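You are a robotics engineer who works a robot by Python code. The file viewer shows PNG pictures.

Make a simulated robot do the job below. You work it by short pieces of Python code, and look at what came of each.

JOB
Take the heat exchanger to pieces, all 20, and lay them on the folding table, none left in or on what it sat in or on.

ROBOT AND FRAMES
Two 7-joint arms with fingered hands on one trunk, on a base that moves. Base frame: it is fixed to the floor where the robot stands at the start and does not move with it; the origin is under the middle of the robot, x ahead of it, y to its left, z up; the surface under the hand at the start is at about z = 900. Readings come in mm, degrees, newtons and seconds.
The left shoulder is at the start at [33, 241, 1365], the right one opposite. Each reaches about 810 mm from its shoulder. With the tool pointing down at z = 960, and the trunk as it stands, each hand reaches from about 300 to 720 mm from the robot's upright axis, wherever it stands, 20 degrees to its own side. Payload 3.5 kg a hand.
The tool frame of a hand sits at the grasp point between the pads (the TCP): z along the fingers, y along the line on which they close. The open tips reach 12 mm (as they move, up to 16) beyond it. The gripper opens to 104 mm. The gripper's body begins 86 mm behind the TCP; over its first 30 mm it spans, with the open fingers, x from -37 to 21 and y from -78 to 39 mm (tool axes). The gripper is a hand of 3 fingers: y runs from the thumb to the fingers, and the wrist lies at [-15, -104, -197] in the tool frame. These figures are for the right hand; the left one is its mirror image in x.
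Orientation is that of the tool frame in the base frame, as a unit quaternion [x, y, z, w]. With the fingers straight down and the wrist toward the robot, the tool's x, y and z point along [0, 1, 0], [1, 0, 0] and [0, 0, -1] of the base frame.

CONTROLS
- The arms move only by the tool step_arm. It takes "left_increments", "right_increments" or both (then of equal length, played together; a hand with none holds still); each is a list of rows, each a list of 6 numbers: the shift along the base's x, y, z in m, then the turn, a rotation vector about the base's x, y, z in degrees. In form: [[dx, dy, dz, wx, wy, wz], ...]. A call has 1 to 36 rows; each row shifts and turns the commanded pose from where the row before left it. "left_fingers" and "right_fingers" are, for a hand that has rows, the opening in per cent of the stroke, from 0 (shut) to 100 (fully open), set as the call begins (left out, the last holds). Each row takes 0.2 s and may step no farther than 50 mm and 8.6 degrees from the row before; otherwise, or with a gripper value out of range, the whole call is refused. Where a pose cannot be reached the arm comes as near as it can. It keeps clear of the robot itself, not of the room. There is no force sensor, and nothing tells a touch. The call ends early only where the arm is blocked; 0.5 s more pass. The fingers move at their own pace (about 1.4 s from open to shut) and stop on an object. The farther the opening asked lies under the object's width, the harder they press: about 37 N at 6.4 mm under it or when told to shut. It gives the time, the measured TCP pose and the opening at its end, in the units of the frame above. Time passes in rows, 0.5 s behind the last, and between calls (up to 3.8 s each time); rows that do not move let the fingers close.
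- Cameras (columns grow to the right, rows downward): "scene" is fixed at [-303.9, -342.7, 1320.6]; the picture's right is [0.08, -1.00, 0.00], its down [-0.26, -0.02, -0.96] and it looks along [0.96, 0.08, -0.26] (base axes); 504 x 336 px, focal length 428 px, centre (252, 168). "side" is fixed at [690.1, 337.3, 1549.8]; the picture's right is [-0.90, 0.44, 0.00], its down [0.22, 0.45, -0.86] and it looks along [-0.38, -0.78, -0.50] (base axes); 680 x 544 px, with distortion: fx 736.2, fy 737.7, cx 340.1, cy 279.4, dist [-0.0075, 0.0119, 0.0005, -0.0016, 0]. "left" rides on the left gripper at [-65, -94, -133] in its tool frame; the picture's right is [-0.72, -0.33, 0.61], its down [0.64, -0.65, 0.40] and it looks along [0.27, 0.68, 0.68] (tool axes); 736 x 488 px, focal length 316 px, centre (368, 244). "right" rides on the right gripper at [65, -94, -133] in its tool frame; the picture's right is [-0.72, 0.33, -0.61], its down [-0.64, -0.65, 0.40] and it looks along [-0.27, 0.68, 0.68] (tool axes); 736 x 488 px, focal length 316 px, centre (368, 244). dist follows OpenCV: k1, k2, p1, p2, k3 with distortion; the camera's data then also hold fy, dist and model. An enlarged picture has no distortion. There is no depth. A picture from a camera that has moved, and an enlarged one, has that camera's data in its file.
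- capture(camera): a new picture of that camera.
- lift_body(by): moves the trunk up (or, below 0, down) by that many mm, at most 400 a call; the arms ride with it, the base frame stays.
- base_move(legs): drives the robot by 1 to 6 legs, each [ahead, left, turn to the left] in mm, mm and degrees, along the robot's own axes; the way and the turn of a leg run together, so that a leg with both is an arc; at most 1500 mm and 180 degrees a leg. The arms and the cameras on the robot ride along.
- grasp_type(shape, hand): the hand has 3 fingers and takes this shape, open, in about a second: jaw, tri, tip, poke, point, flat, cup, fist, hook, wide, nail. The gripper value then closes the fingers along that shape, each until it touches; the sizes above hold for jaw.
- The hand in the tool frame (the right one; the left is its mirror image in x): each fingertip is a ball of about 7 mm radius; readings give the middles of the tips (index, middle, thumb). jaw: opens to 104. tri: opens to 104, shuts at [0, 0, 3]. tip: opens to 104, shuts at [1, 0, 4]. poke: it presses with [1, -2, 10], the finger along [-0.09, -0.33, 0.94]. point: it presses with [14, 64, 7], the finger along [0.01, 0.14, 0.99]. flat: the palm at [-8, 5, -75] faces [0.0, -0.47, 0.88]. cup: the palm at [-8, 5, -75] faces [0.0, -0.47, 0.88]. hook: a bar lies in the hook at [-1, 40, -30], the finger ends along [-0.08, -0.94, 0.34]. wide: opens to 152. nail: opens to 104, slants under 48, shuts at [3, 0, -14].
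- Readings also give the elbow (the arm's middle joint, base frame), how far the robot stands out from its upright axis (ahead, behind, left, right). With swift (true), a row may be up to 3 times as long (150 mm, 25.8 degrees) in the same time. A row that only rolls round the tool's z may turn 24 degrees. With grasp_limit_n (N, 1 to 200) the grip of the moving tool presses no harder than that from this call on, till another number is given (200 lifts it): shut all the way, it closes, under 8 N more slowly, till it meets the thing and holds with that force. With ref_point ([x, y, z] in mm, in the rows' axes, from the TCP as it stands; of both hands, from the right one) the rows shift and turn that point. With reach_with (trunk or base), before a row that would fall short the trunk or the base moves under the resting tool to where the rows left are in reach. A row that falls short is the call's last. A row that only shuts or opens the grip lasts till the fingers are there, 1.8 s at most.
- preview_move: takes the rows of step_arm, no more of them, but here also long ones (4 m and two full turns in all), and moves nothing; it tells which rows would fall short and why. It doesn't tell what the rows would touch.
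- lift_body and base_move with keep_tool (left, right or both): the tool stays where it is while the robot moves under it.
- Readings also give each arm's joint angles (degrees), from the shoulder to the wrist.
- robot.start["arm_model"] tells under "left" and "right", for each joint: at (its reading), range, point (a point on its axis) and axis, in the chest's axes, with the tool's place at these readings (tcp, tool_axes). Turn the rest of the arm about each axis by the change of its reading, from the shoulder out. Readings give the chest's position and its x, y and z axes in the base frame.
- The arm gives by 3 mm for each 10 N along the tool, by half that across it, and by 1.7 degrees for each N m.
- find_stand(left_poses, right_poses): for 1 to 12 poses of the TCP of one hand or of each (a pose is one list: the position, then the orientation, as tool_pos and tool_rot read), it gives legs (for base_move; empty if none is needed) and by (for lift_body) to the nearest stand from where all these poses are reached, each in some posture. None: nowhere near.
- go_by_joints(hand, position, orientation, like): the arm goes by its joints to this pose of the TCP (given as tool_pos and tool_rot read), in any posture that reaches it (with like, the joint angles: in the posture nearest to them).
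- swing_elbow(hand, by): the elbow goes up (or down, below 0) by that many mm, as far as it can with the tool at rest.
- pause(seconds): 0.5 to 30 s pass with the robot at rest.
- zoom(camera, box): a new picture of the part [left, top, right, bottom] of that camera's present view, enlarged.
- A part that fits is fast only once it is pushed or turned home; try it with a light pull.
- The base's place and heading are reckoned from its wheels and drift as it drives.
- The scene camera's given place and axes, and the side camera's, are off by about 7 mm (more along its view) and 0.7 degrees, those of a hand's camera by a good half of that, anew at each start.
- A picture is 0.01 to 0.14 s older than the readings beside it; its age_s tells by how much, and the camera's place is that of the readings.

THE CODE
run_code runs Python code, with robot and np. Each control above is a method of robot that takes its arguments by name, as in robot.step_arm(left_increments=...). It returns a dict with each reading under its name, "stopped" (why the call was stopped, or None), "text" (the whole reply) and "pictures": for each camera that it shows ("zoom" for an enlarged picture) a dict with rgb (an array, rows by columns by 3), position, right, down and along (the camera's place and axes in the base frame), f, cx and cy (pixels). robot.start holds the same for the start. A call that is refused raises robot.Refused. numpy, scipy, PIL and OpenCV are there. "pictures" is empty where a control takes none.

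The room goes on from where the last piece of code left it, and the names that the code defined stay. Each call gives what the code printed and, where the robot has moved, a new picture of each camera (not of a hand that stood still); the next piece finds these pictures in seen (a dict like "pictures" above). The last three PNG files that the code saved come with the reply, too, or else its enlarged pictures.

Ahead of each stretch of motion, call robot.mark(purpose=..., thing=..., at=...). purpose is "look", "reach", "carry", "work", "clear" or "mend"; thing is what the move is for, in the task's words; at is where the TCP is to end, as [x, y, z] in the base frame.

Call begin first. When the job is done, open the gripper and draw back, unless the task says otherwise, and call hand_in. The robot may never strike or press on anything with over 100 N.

Request:
begin()

```text
The code runs in /workdir/runs/start0.
clock: 0.0
left_tool_pos: [529.4, -27.0, 1322.6]
left_tool_rot: [0.707, 0.707, 0.0, 0.0]
left_opening: 103.7
left_shape: jaw
left_fingertips: [[-5.5, 56.7, 2.6], [11.2, 58.9, 3.6], [0.3, -58.6, 2.0]]
left_joint angles: [82.8, -8.3, -42.6, 76.3, 25.2, -113.2, 48.2]
left_elbow: [328.4, 178.6, 1338.4]
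right_tool_pos: [341.4, -415.8, 1192.1]
right_tool_rot: [0.707, 0.707, 0.0, 0.0]
right_opening: 103.6
right_shape: jaw
right_fingertips: [[6.1, 57.9, 3.5], [-11.1, 59.2, 4.0], [0.4, -59.5, 1.3]]
right_joint angles: [5.7, 141.3, -34.6, 134.4, 63.9, -7.6, 66.6]
right_elbow: [39.1, -441.5, 1588.4]
trunk travel left (down, up): [-459.0, 295.0]
robot x, y, heading: [0.6, 0.3, -0.2]
stands out: [606.0, 240.0, 300.0, 514.0]
chest position: [12.1, 0.1, 1365.3]
chest axes: [[0.9994, 0.0, -0.0355], [0.0, 1.0, 0.0], [0.0355, 0.0, 0.9994]]
at 0 s; pictures: scene, right, left, side
```

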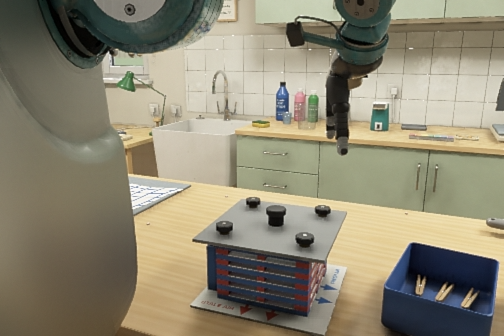

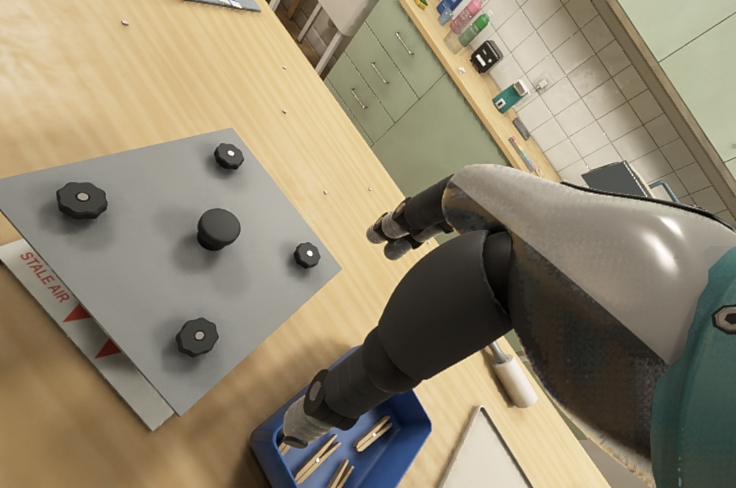

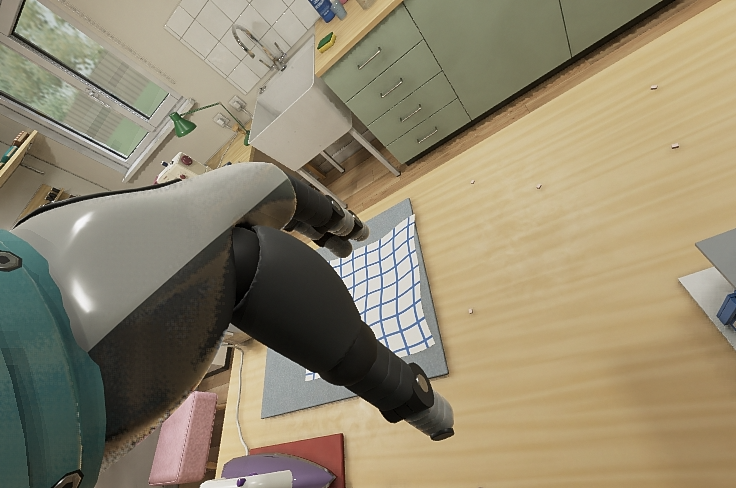

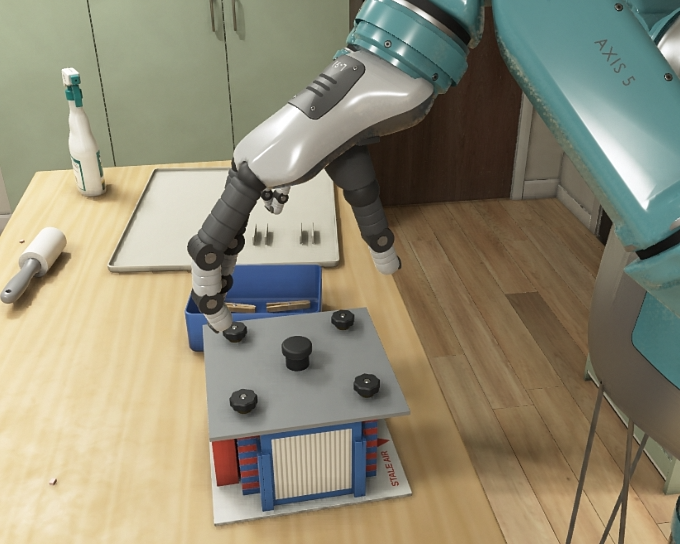

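```python
from PIL import Image
import json
print(robot.start.keys())
print(robot.start['arm_model'])
for k,v in robot.start['pictures'].items():
    print(k,{a:b for a,b in v.items() if a!='rgb'})
z=robot.zoom(camera='scene',box=[180,185,360,335]); Image.fromarray(z['pictures']['zoom']['rgb']).save('a.png')
print(z['text'])
z=robot.zoom(camera='side',box=[190,290,430,540]); Image.fromarray(z['pictures']['zoom']['rgb']).save('b.png')
z=robot.zoom(camera='side',box=[90,140,370,360]); Image.fromarray(z['pictures']['zoom']['rgb']).save('c.png')
```

```text
dict_keys(['stopped', 'text', 'clock', 'left_tool_pos', 'left_tool_rot', 'left_opening', 'left_shape', 'left_fingertips', 'left_joint angles', 'left_elbow', 'right_tool_pos', 'right_tool_rot', 'right_opening', 'right_shape', 'right_fingertips', 'right_joint angles', 'right_elbow', 'trunk travel left (down, up)', 'robot x, y, heading', 'stands out', 'chest position', 'chest axes', 'pictures', 'arm_model'])
{'left': {'at': [82.79, -8.26, -42.58, 76.3, 25.2, -113.24, 48.16], 'range': [[-66.0, 170.0], [-23.0, 147.0], [-147.0, 147.0], [2.0, 144.0], [-164.0, 164.0], [-115.0, 115.0], [-172.0, 172.0]], 'point': [[20.0, 173.5, 0.0], [20.0, 240.5, 0.0], [108.8, 227.5, -11.2], [316.0, 177.9, -16.1], [363.8, 117.5, 37.0], [407.0, -12.1, 168.1], [441.7, -12.1, 125.3]], 'axis': [[0.0, -1.0, 0.0], [0.1255, 0.0, 0.9921], [-0.9818, 0.1437, 0.1242], [-0.1899, -0.7287, -0.658], [-0.2285, 0.6846, -0.6922], [-0.5784, -0.6674, -0.4691], [-0.6294, -0.0007, 0.7771]], 'slides': [False, False, False, False, False, False, False], 'tcp': [518.3, -27.1, -25.4], 'tool_axes': [[-0.0008, 1.0, 0.0003], [0.9994, 0.0008, 0.035], [0.035, 0.0003, -0.9994]]}, 'right': {'at': [5.72, 141.26, -34.59, 134.38, 63.89, -7.59, 66.6], 'range': [[-66.0, 170.0], [-23.0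, 147.0], [-147.0, 147.0], [2.0, 144.0], [-164.0, 164.0], [-115.0, 115.0], [-172.0, 172.0]], 'point': [[20.0, -173.5, 0.0], [20.0, -240.5, 0.0], [13.0, -297.1, 70.2], [21.1, -442.0, 226.3], [95.9, -452.9, 171.1], [221.9, -430.0, 31.7], [256.5, -430.0, -11.1]], 'axis': [[0.0, -1.0, 0.0], [-0.995, 0.0, -0.0997], [-0.0777, -0.6258, 0.7761], [0.5135, 0.6422, 0.5692], [0.6652, 0.1211, -0.7368], [0.7127, -0.3971, 0.5782], [0.63, -0.0001, -0.7766]], 'slides': [False, False, False, False, False, False, False], 'tcp': [333.3, -414.9, -161.7], 'tool_axes': [[0.0, 1.0, -0.0001], [0.9994, 0.0, 0.0358], [0.0358, -0.0001, -0.9994]]}}
scene {'position': array([-303.9, -342.7, 1320.6]), 'right': array([ 0.0848, -0.9964,  0.    ]), 'down': array([-0.262 , -0.0223, -0.9648]), 'along': array([ 0.9613,  0.0818, -0.263 ]), 'f': 427.7, 'cx': 252.0, 'cy': 168.0, 'age_s': 0.077}
right {'position': array([ 245.8, -349.5, 1324.5]), 'right': array([ 0.3262, -0.7193,  0.6133]), 'down': array([-0.652, -0.641, -0.405]), 'along': array([ 0.6844, -0.2678, -0.6781]), 'f': 315.6, 'cx': 368.0, 'cy': 244.0, 'age_s': 0.022}
left {'position': array([ 436.2,  -91.3, 1453.8]), 'right': array([-0.3276, -0.7192, -0.6127]), 'down': array([-0.6535,  0.6408, -0.4028]), 'along': array([ 0.6824,  0.2684, -0.68  ]), 'f': 315.6, 'cx': 368.0, 'cy': 244.0, 'age_s': 0.018}
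side {'position': array([ 690.1,  337.3, 1549.8]), 'right': array([-0.8967,  0.4426,  0.    ]), 'down': array([ 0.2224,  0.4506, -0.8646]), 'along': array([-0.3827, -0.7753, -0.5025]), 'f': 736.2, 'cx': 340.1, 'cy': 279.4, 'fy': 737.7, 'dist': array([-0.0075,  0.0119,  0.0005, -0.0016,  0.    ]), 'model': 'radial', 'age_s': 0.105}
2.24 times; it has an f, cx and cy of its own
at 0 s; pictures: a.png, b.png, c.png
```

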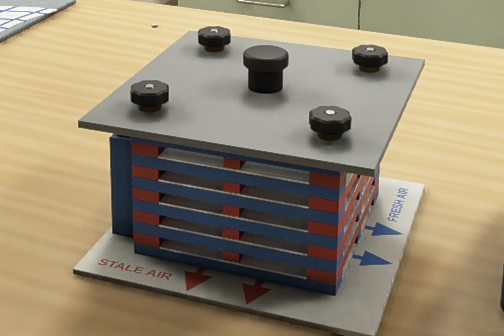

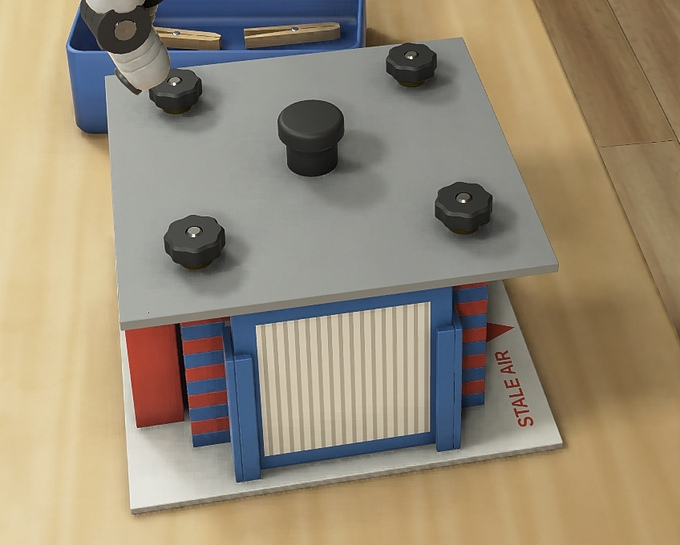

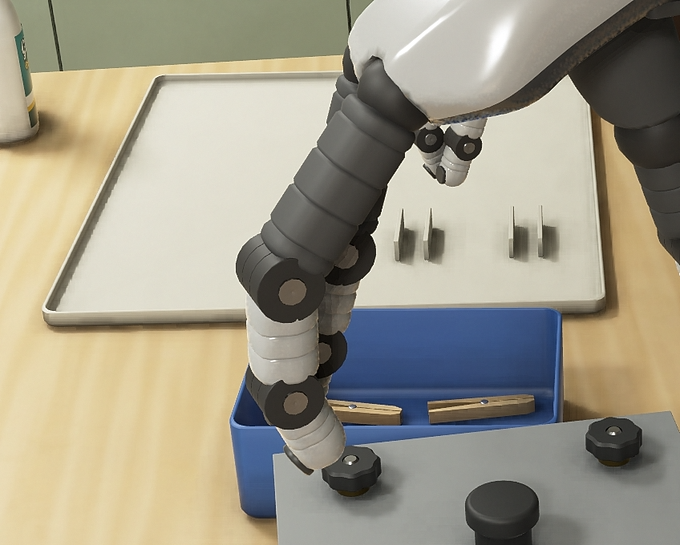

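```python
import cv2
from scipy.spatial.transform import Rotation as Rot
P0=robot.start['pictures']
def ray(c,u,v):
    fx=c['f']; fy=c.get('fy',fx)
    x=(u-c['cx'])/fx; y=(v-c['cy'])/fy
    if 'dist' in c and c['dist'] is not None:
        K=np.array([[fx,0,c['cx']],[0,fy,c['cy']],[0,0,1]])
        x,y=cv2.undistortPoints(np.array([[[u,v]]],float),K,np.array(c['dist'],float))[0,0]
    d=np.array(c['along'])+x*np.array(c['right'])+y*np.array(c['down'])
    return np.array(c['position'],float), d/np.linalg.norm(d)
def onz(c,u,v,z):
    o,d=ray(c,u,v); return o+d*(z-o[2])/d[2]
def proj(c,P):
    P=np.asarray(P,float); q=P-np.array(c['position'])
    zz=q@np.array(c['along']); x=q@np.array(c['right'])/zz; y=q@np.array(c['down'])/zz
    if 'dist' in c and c['dist'] is not None:
        k1,k2,p1,p2,k3=c['dist']; r2=x*x+y*y; g=1+k1*r2+k2*r2*r2+k3*r2**3
        x,y=x*g+2*p1*x*y+p2*(r2+2*x*x), y*g+p1*(r2+2*y*y)+2*p2*x*y
    u=c['cx']+c['f']*x; v=c['cy']+c.get('fy',c['f'])*y
    u=np.where(zz>1,u,-1e4)
    return np.stack([u,v],-1)
def tri(obs):
    A=np.zeros((3,3));b=np.zeros(3);L=[]
    for c,u,v in obs:
        o,d=ray(c,u,v); M=np.eye(3)-np.outer(d,d); A+=M;b+=M@o;L.append((o,M))
    p=np.linalg.solve(A,b)
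    return p,[round(float(np.linalg.norm(M@(p-o))),1) for o,M in L]
def ortho(c,z,xr,yr,s=1.0,grid=100):
    # picture: up = +x, left = +y
    xs=np.arange(xr[1],xr[0],-1/s); ys=np.arange(yr[1],yr[0],-1/s)
    X,Y=np.meshgrid(xs,ys,indexing='ij')
    uv=proj(c,np.stack([X,Y,np.full_like(X,z)],-1)).astype(np.float32)
    im=cv2.remap(np.ascontiguousarray(c['rgb']),uv[...,0],uv[...,1],cv2.INTER_CUBIC)
    if grid:
        ov=im.copy()
        for x in range(int(np.ceil(xr[0]/grid))*grid,int(xr[1]),grid):
            r=int(round((xr[1]-x)*s)); cv2.line(ov,(0,r),(im.shape[1],r),(0,255,255),1); cv2.putText(im,str(x),(2,r-2),0,0.4,(255,0,255),1);cv2.putText(ov,str(x),(2,r-2),0,0.4,(255,0,255),1)
        for y in range(int(np.ceil(yr[0]/grid))*grid,int(yr[1]),grid):
            r=int(round((yr[1]-y)*s)); cv2.line(ov,(r,0),(r,im.shape[0]),(0,255,255),1); cv2.putText(im,str(y),(r+2,12),0,0.4,(255,0,255),1);cv2.putText(ov,str(y),(r+2,12),0,0.4,(255,0,255),1)
        im=cv2.addWeighted(im,0.65,ov,0.35,0)
    return im
def save(im,n): Image.fromarray(im).save(n)
np.set_printoptions(precision=1,suppress=True)
sc,sd,rr,ll=P0['scene'],P0['side'],P0['right'],P0['left']
pts={'nutNL':[(sc,224.2,224.0),(sd,366.5,381.5),(rr,82,196.5)],
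'nutNR':[(sc,304.6,236.0),(sd,343.3,316.5),(rr,198.5,335.5)],
'nutFL':[(sc,253,200),(sd,244,397.8),(rr,231,152.5)],
'nutFR':[(sc,322.3,208),(sd,235,329),(rr,309,254)],
'knob':[(sc,276.3,208.5),(sd,296.5,345),(rr,219.5,226)],
'lidNR':[(sc,325,260),(sd,367,307),(rr,179,414)],
'lidFR':[(sc,347.5,211.5),(sd,203,325.5),(rr,341.5,268)],
'lidFL':[(sc,243,198.5),(sd,209.5,437),(rr,232.5,128)],
'lidNL':[(sc,192.5,239),(sd,410,411)],
'baseNL':[(sc,191,304),(sd,412,492)],
'baseFL':[(ll,679,278),(sd,214,524)],
}
for k,o in pts.items(): print(k,*tri(o))
for n,c in [('a.png',sd),('b.png',rr),('c.png',ll)]:
    save(ortho(c,900,(0,1100),(-1500,1100),0.5),n)
```

```text
nutNL [ 369.4 -235.7 1036.3] [2.1, 4.4, 5.8]
nutNR [ 332.4 -370.7 1034.1] [2.8, 3.3, 5.3]
nutFL [ 504.  -272.8 1034. ] [3.3, 1.8, 4.4]
nutFR [ 467.5 -408.5 1032.2] [3.0, 1.3, 3.7]
knob [ 418.  -322.1 1046.9] [3.5, 3.5, 6.1]
lidNR [ 282.6 -398.6 1018.8] [3.8, 3.3, 6.0]
lidFR [ 495.4 -458.6 1015.6] [4.6, 0.9, 4.9]
lidFL [ 551.9 -247.  1018.4] [3.7, 2.3, 5.3]
lidNL [ 343.8 -188.8 1018.9] [1.2, 1.2]
baseNL [ 338.  -182.9  898.9] [1.0, 1.0]
baseFL [ 559.6 -249.5  889.5] [0.5, 0.5]
at 0 s; pictures: a.png, b.png, c.png
```

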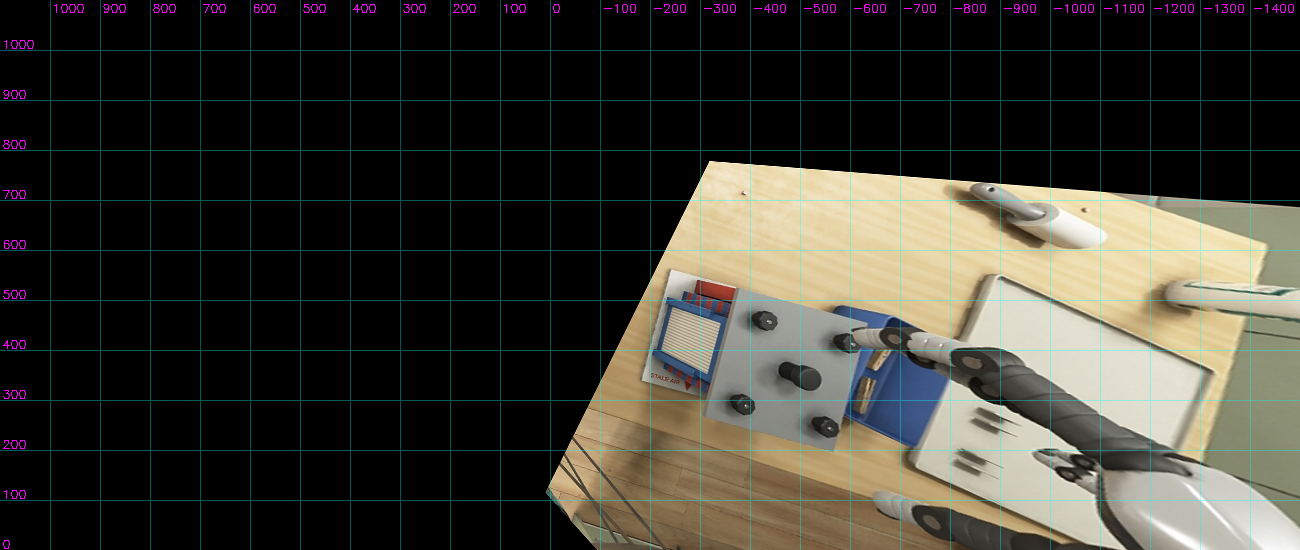

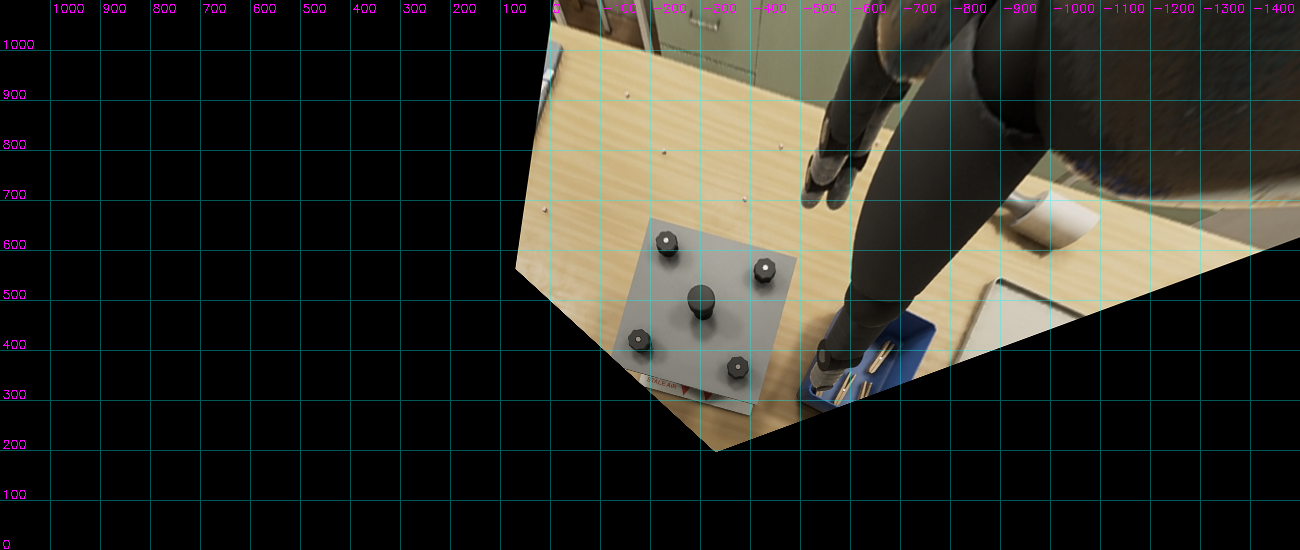

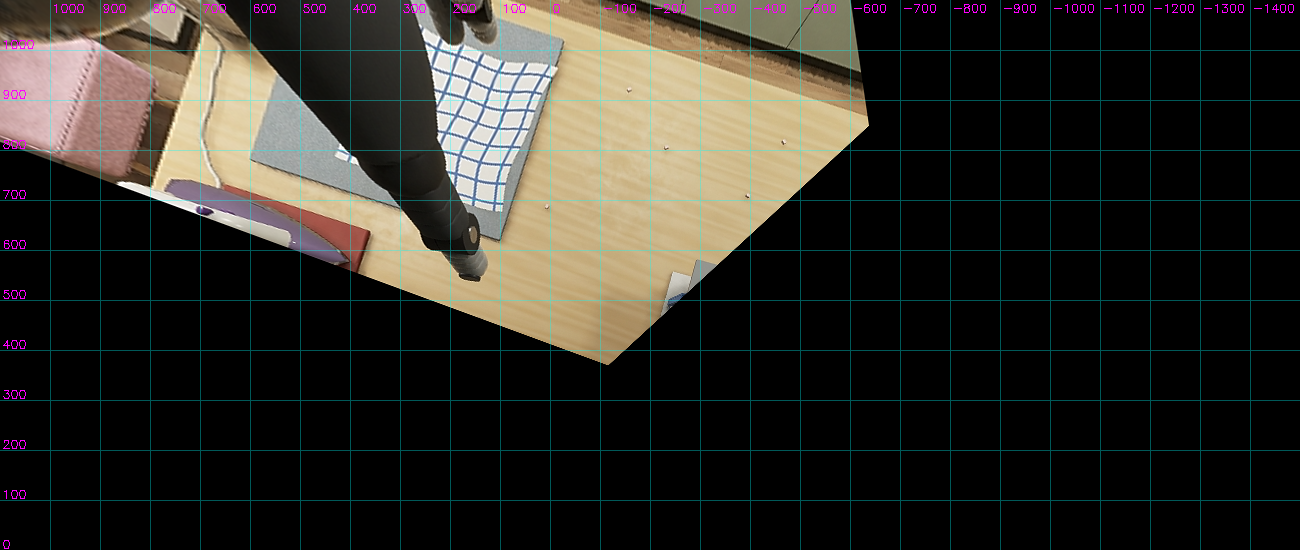

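```python
def zoom(cam,box,n=None):
    z=robot.zoom(camera=cam,box=[int(b) for b in box])['pictures']['zoom']
    if n: save(z['rgb'],n)
    return z
z1=zoom('scene',[200,235,290,320]); z2=zoom('scene',[270,235,360,325])
def up(im,k): return cv2.resize(im,None,fx=k,fy=k,interpolation=cv2.INTER_CUBIC)
print(z1['rgb'].shape,z2['rgb'].shape)
save(up(z1['rgb'],2),'a.png'); save(up(z2['rgb'],2),'b.png')
z3=zoom('side',[200,415,320,530]); save(up(z3['rgb'],1.4),'c.png')
```

```text
(336, 504, 3) (336, 504, 3)
at 0 s; pictures: a.png, b.png, c.png
```

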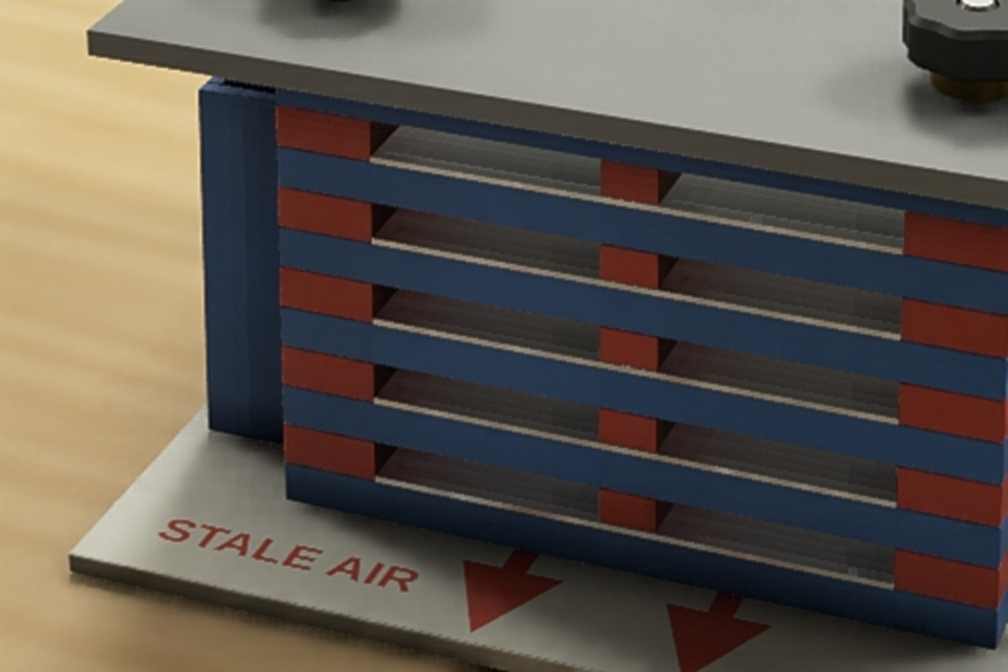

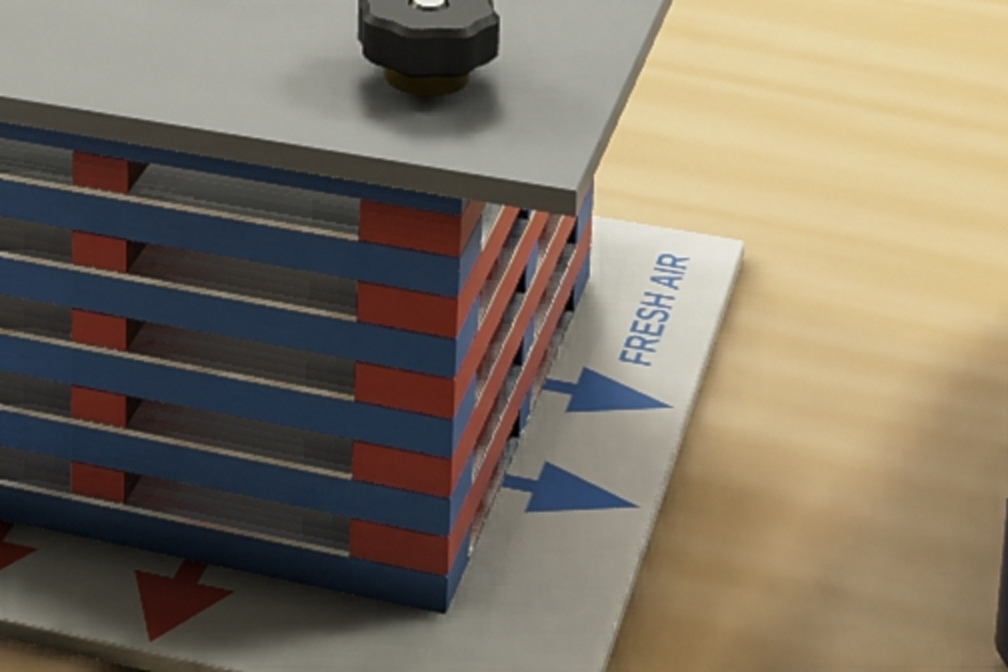

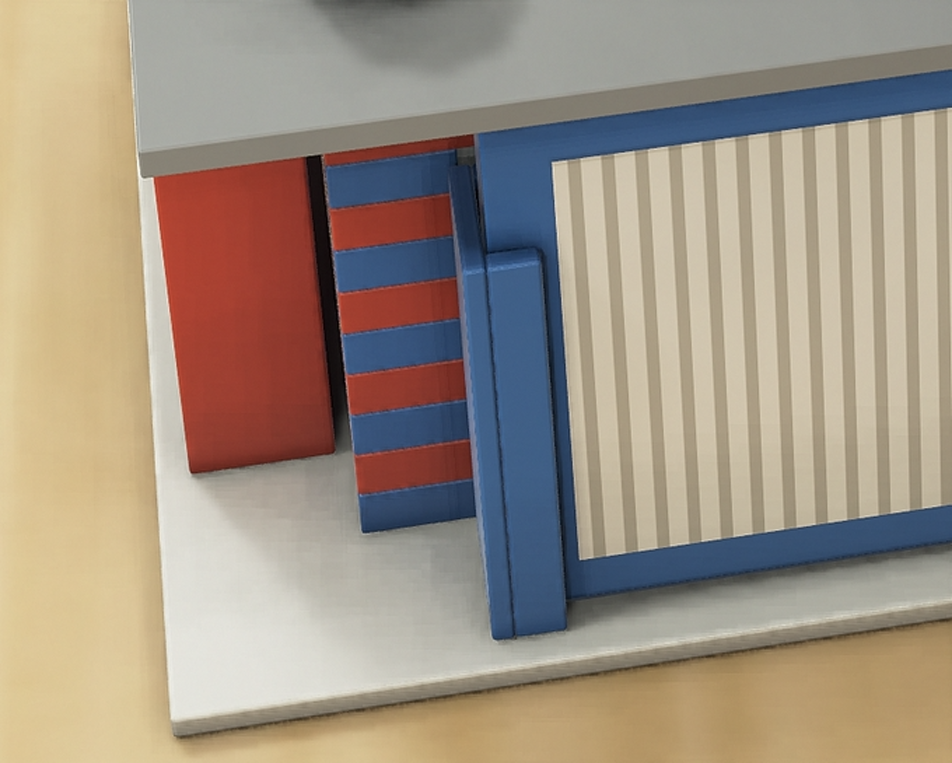

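```python
S=robot.start
def Rdown(yaw,):
    # tool z down, tool y (thumb->fingers) along heading yaw
    a=np.radians(yaw); y=np.array([np.cos(a),np.sin(a),0]); z=np.array([0,0,-1.]); return Rot.from_matrix(np.stack([np.cross(y,z),y,z],1))
print(Rdown(0).as_quat())
p=np.array(S['right_tool_pos'])
for nut in ([332,-371,1030],[504,-273,1030]):
  for sg in (1,-1):
    d=(np.array(nut)-p)/1000
    rows=[list(d)+[0,0,0]]+[[0,0,0,0,0,sg*15]]*20
    r=robot.preview_move(right_increments=rows); print(nut,sg,r['text'][:900]);print()
for P in ([800,-400,915],[900,-300,915],[1000,-200,915]):
    r=robot.find_stand(right_poses=[P+list(Rdown(-16).as_quat())]); print(P,r['text'])
```

```text
[0.7 0.7 0.  0. ]
[332, -371, 1030] 1 every row is in reach
right fingertips at the last pose, as now bent (base frame): [[365.0, -417.0, 1027.0], [351.0, -427.0, 1026.0], [301.0, -319.0, 1028.0]]

[332, -371, 1030] -1 right hand would fall short: row 9, 10, 11, 12, 13, 14, 15, 16, 17, 18, 19, 20, 21 (row 9: joint 6, 7 at its end (1 is at the shoulder); short by 2.0 mm and 4.0 degrees; another posture of the arm reaches the last pose; with reach_with the robot looks for a place from which the rows are in reach)
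right fingertips at the last pose, as now bent (base frame): [[355.0, -317.0, 1027.0], [370.0, -325.0, 1026.0], [301.0, -421.0, 1028.0]]

[504, -273, 1030] 1 right hand would fall short: row 11, 12, 13, 14, 15, 16, 17, 18, 19, 20, 21 (row 11: the arm is stretched; short by 1.0 mm and 8.0 degrees; another posture of the arm reaches the last pose; with reach_with the robot looks for a place from which the rows are in reach)
right fingertips at the last pose, as now bent (base frame): [[537.0, -319.0, 1027.0], [523.0, -329.0, 1026.0], [473.0, -221.0, 1028.0]]

[504, -273, 1030] -1 right hand would fall short: row 13, 14, 15, 16, 17, 18, 19, 20, 21 (row 13: joint 6, 7 at its end (1 is at the shoulder); short by 2.0 mm and 12.0 degrees; another posture of the arm reaches the last pose; with reach_with the robot looks for a place from which the rows are in reach)
right fingertips at the last pose, as now bent (base frame): [[527.0, -219.0, 1027.0], [542.0, -227.0, 1026.0], [473.0, -323.0, 1028.0]]

[800, -400, 915] legs: [[0.0, -150.0, 0.0], [0.0, 0.0, 30.0]]
by: -300.0
[900, -300, 915] legs: [[75.0, 75.0, 0.0], [0.0, 0.0, 30.0]]
by: -300.0
[1000, -200, 915] legs: [[1200.0, -450.0, 0.0], [0.0, 0.0, -60.0]]
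by: -100.0
at 0 s; pictures: scene, side
```

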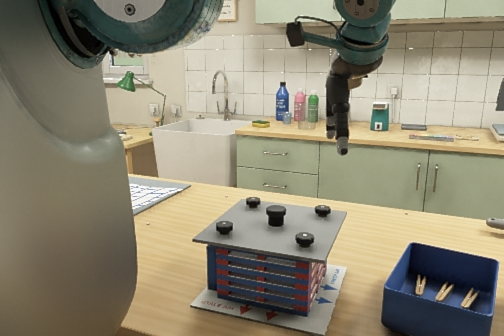

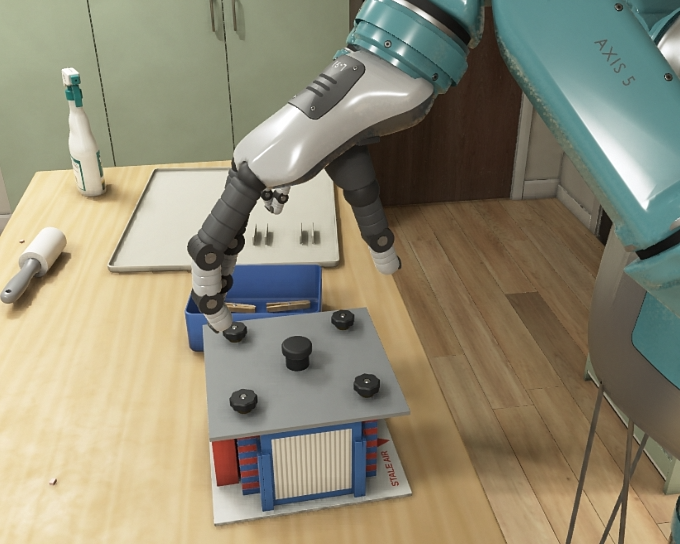

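```python
def crops(c,pl,name,h=12,k=10,cols=6):
    ims=[]
    for (lab,u,v) in pl:
        M=np.array([[1/k,0,u-h],[0,1/k,v-h]],float)
        im=cv2.warpAffine(np.ascontiguousarray(c['rgb']),M,(2*h*k,2*h*k),flags=cv2.INTER_CUBIC|cv2.WARP_INVERSE_MAP)
        m=h*k
        for a,b in [((m-30,m),(m-8,m)),((m+8,m),(m+30,m)),((m,m-30),(m,m-8)),((m,m+8),(m,m+30))]: cv2.line(im,a,b,(0,255,0),1)
        cv2.putText(im,f'{lab} {u:.1f},{v:.1f}',(2,14),0,0.5,(255,255,0),1)
        ims.append(im)
    while len(ims)%cols: ims.append(np.zeros_like(ims[0]))
    out=np.vstack([np.hstack(ims[i:i+cols]) for i in range(0,len(ims),cols)])
    if name: save(out,name)
    return out
crops(rr,[('NL',82,196.5),('NR',198.5,335.5),('FL',231,152.5),('FR',309,254),('lidNR',179,414),('lidFR',341.5,268),('lidFL',232.5,128),('bNR',152,431),('c1',124,22),('c2',284,68),('c3',284,112),('c4',325,192),('c5',370,189),('bNL',0,257)],'a.png',cols=5)
crops(sd,[('NL',366.5,381.5),('NR',343.3,316.5),('FL',244,397.8),('FR',235,329),('lidNR',367,307),('lidFR',203,325.5),('lidFL',209.5,437),('lidNL',410,411),('bNL',412,492),('bFL',214,524),('c4',53,481)],'b.png',cols=5)
a=crops(sc,[('NL',224.2,224),('NR',304.6,236),('FL',253,200),('FR',322.3,208),('lidNR',325,260),('lidFR',347.5,211.5),('lidFL',243,198.5),('lidNL',192.5,239),('bNL',191,304),('bFR',346,267)],None,cols=5)
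b=crops(ll,[('c1',470,311),('c2',472,182),('c3',538,187),('c4',675,146),('c5',654,87),('bFL',679,278),('lidFL',695,244)],None,cols=5)
save(np.vstack([a,b]),'c.png')
```

```text
at 0 s; pictures: a.png, b.png, c.png
```

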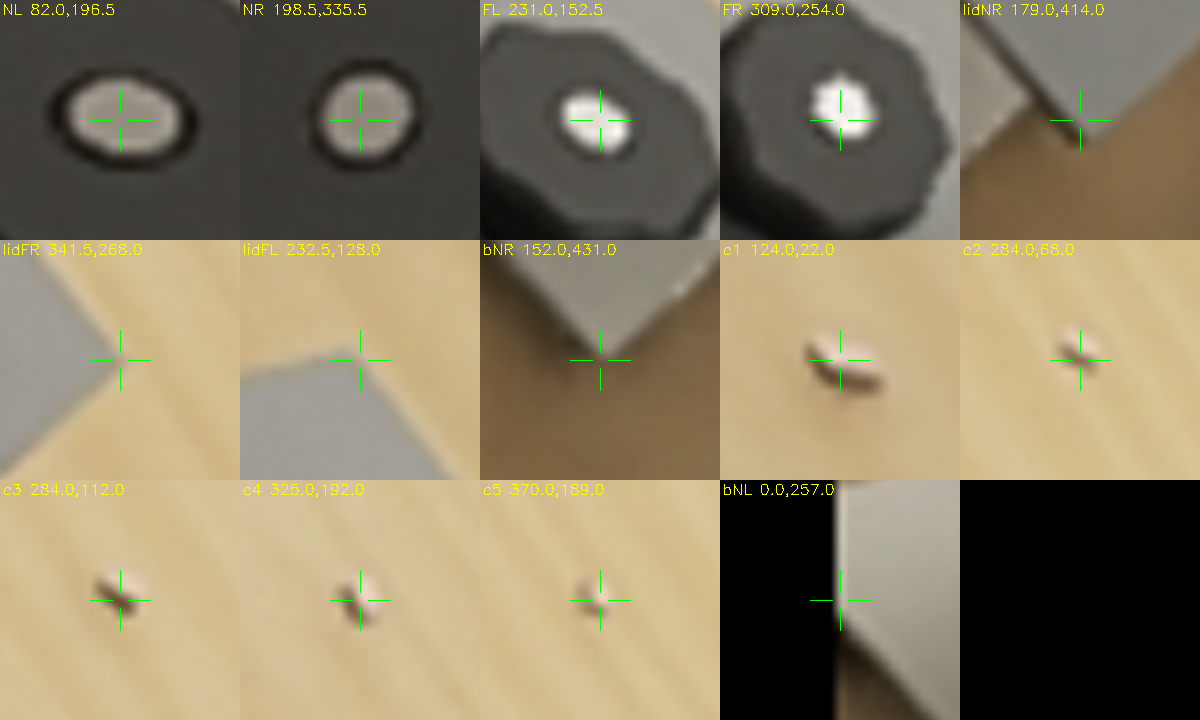

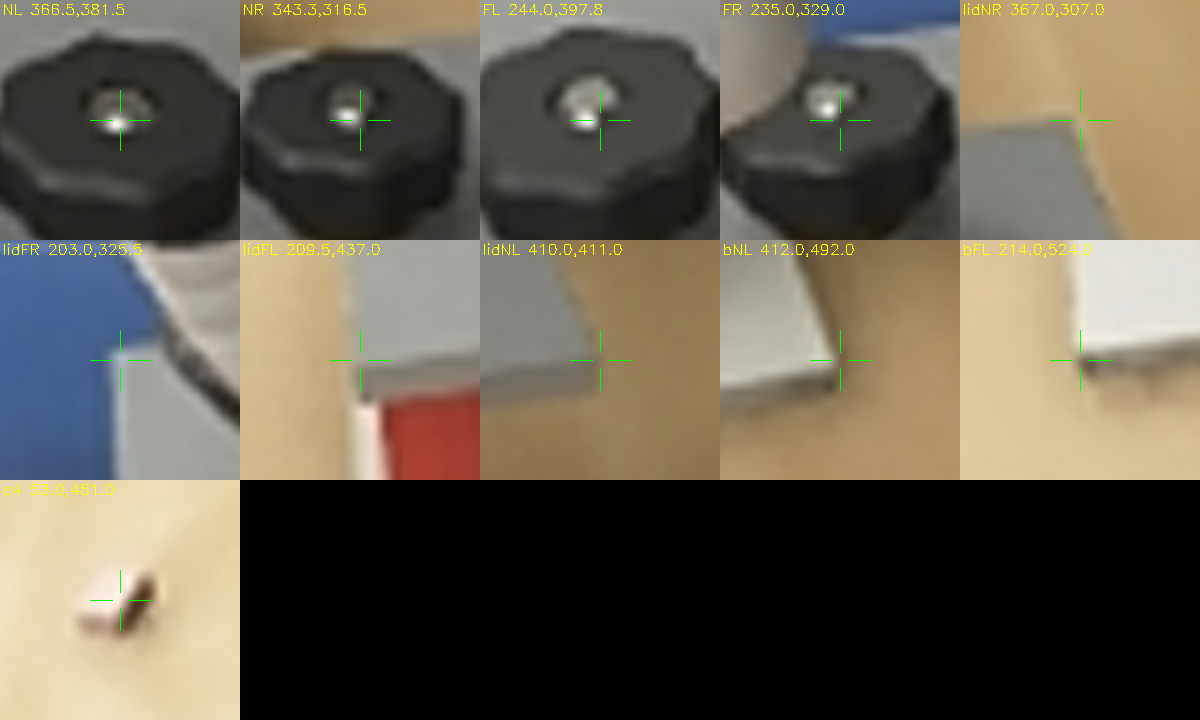

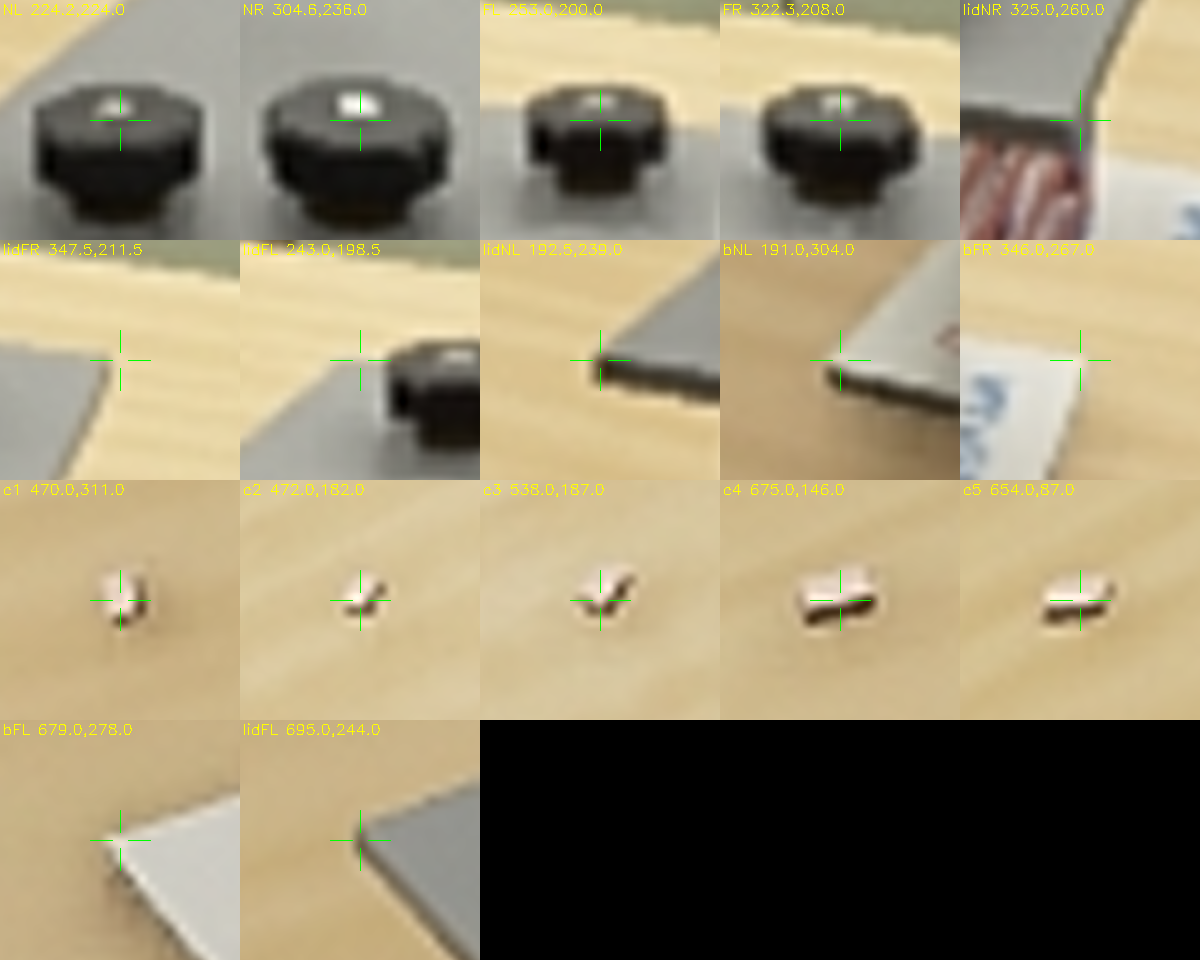

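```python
from scipy.optimize import least_squares
CAL={k:np.zeros(6) for k in ['scene','side','right','left']}
def fix(c,name,cal=None):
    cal=(CAL if cal is None else cal)[name]
    A=np.stack([c['right'],c['down'],c['along']],1).astype(float)
    A2=A@Rot.from_rotvec(np.radians(cal[3:])).as_matrix()
    o=dict(c); o['position']=np.array(c['position'])+A@cal[:3]
    o['right'],o['down'],o['along']=A2[:,0],A2[:,1],A2[:,2]
    o['cx']=c['cx']-0.5; o['cy']=c['cy']-0.5
    return o
OBS=[]
def addobs(c,name,d,w=1):
    for k,(u,v) in d.items(): OBS.append((c,name,k,u,v,w))
addobs(rr,'right',dict(NL=(82.5,196.1),NR=(199.2,335.1),FL=(230.5,152.7),FR=(309.3,252.7),lidNR=(179.7,416.3),lidFR=(341.7,268.5),lidFL=(231.5,126.7),bNR=(152.6,431),c1=(124.8,21.5),c2=(284.3,67),c3=(284.2,110.8),c4=(325.7,191.5),c5=(370,188.3)))
addobs(sd,'side',dict(NL=(366.5,380.3),NR=(342.5,314.8),FL=(242.8,395.4),FR=(234,326.8),lidNR=(366,307),lidFR=(201.8,324.8),lidFL=(209.4,438),lidNL=(409.7,411),bNL=(411.6,492.4),bFL=(213.6,523.6),c4=(52,480.3)))
addobs(sc,'scene',dict(NL=(223.7,222.6),NR=(304.4,234.2),FL=(252.8,198),FR=(322.1,206),lidNR=(325.3,260.2),lidFR=(346.6,211.4),lidFL=(241,198.5),lidNL=(191.5,238.5),bNL=(189.8,304.4),bFR=(346.6,266.3)))
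addobs(ll,'left',dict(c1=(470,310.3),c2=(472,181),c3=(538,186),c4=(674.8,144.8),c5=(653.8,86),bFL=(677.3,278.2),lidFL=(694.7,243)))
def model(m):
    cx,cy,yaw,s,zs,L,zl,B,zb=m
    a=np.radians(yaw); U=np.array([np.cos(a),np.sin(a),0]); V=np.array([-np.sin(a),np.cos(a),0]); C=np.array([cx,cy,0]); Z=np.array([0,0,1.])
    o={}
    for n,(i,j) in dict(NL=(-1,1),NR=(-1,-1),FL=(1,1),FR=(1,-1)).items():
        o[n]=C+s*(i*U+j*V)+zs*Z; o['lid'+n]=C+L*(i*U+j*V)+zl*Z; o['b'+n]=C+B*(i*U+j*V)+zb*Z
    return o
M0=np.array([418,-322,-16,70,1034,110,1018,110,900.])
def bundle(verbose=True):
    global CAL,M0,PT
    names=list(CAL); mk=model(M0)
    free=sorted({o[2] for o in OBS if o[2] not in mk})
    free=[f for f in free if sum(o[2]==f for o in OBS)>1]
    x0=np.concatenate([CAL[n] for n in names]+[M0]+[tri([(fix(o[0],o[1]),o[3],o[4]) for o in OBS if o[2]==f])[0] for f in free])
    def un(x):
        cal={n:x[6*i:6*i+6] for i,n in enumerate(names)}; pt=model(x[24:33])
        for i,f in enumerate(free): pt[f]=x[33+3*i:36+3*i]
        return cal,pt
    def res(x):
        cal,pt=un(x); r=[]
        for c,n,k,u,v,w in OBS:
            if k in pt: r+=list((proj(fix(c,n,cal),pt[k])-[u,v])*w/0.5)
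        for n in names:
            s=(4,0.4) if n in('scene','side') else (2.3,0.25)
            r+=list(cal[n][:3]/s[0])+list(cal[n][3:]/s[1])
        cz=[pt[f][2] for f in free if f[0]=='c']
        r+=list((np.array(cz)-np.mean(cz))/1.0)
        return np.array(r)
    s=least_squares(res,x0,loss='soft_l1',f_scale=2)
    CAL,PT=un(s.x); M0=s.x[24:33]
    sdv=np.sqrt(np.diag(np.linalg.inv(s.jac.T@s.jac)))
    if verbose:
        print('rms',np.sqrt(np.mean(s.fun**2))); print({k:np.round(v,2).tolist() for k,v in CAL.items()}); print('model',np.round(M0,2).tolist(),'sd',sdv[24:33])
        print({f:PT[f].round(1).tolist() for f in free+['NL','NR','FL','FR']})
        big=[(o[1],o[2],(proj(fix(o[0],o[1]),PT[o[2]])-o[3:5]).round(1).tolist()) for o in OBS if o[2] in PT and np.linalg.norm(proj(fix(o[0],o[1]),PT[o[2]])-o[3:5])>1.3]; print('big',big)
bundle()
def T2B(u,v,z=0):
    a=np.radians(M0[2]); return np.array([M0[0]+u*np.cos(a)-v*np.sin(a),M0[1]+u*np.sin(a)+v*np.cos(a),z])
def B2T(p):
    a=np.radians(M0[2]); x,y=p[0]-M0[0],p[1]-M0[1]; return np.array([x*np.cos(a)+y*np.sin(a),-x*np.sin(a)+y*np.cos(a),p[2] if len(p)>2 else 0])
def orthoT(c,z,ur,vr,s=1.0,grid=100):
    us=ur[1]-np.arange(int((ur[1]-ur[0])*s))/s; vs=vr[1]-np.arange(int((vr[1]-vr[0])*s))/s
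    U,V=np.meshgrid(us,vs,indexing='ij'); a=np.radians(M0[2])
    X=M0[0]+U*np.cos(a)-V*np.sin(a); Y=M0[1]+U*np.sin(a)+V*np.cos(a)
    uv=proj(c,np.stack([X,Y,np.full_like(X,z)],-1)).astype(np.float32)
    im=cv2.remap(np.ascontiguousarray(c['rgb']),uv[...,0],uv[...,1],cv2.INTER_CUBIC)
    if grid:
        ov=im.copy()
        for x in range(int(np.ceil(ur[0]/grid))*grid,int(ur[1]),grid):
            r=int(round((ur[1]-x)*s)); cv2.line(ov,(0,r),(im.shape[1],r),(0,255,255),1)
            for q in(im,ov): cv2.putText(q,str(x),(2,r-2),0,0.4,(255,0,255),1)
        for y in range(int(np.ceil(vr[0]/grid))*grid,int(vr[1]),grid):
            r=int(round((vr[1]-y)*s)); cv2.line(ov,(r,0),(r,im.shape[0]),(0,255,255),1)
            for q in(im,ov): cv2.putText(q,str(y),(r+2,12),0,0.4,(255,0,255),1)
        im=cv2.addWeighted(im,0.65,ov,0.35,0)
    return im
for n,c,k in [('a.png',sd,'side'),('b.png',sc,'scene'),('c.png',ll,'left')]:
    save(orthoT(fix(c,k),895,(-300,600),(-1150,1250),0.6),n)
```

```text
rms 0.5043996272849914
{'scene': [-1.08, 4.21, 6.49, 0.46, -0.07, -0.02], 'side': [3.64, -2.59, -1.76, 0.2, 0.22, 0.28], 'right': [2.56, 1.77, 0.98, 0.22, 0.25, 0.03], 'left': [-1.62, 1.46, -0.3, 0.13, 0.06, 0.08]}
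model [413.84, -322.55, -15.44, 69.09, 1041.76, 109.09, 1023.39, 115.13, 904.16] sd [1.8 2.  0.2 0.4 2.5 0.5 2.5 0.6 3. ]
{'c1': [686.6, 8.1, 902.1], 'c2': [919.8, -157.7, 901.5], 'c3': [804.0, -230.7, 901.5], 'c4': [707.8, -394.1, 902.2], 'c5': [815.2, -467.0, 901.8], 'NL': [365.6, -237.6, 1041.8], 'NR': [328.8, -370.8, 1041.8], 'FL': [498.8, -274.3, 1041.8], 'FR': [462.0, -407.5, 1041.8]}
big []
at 0 s; pictures: a.png, b.png, c.png
```

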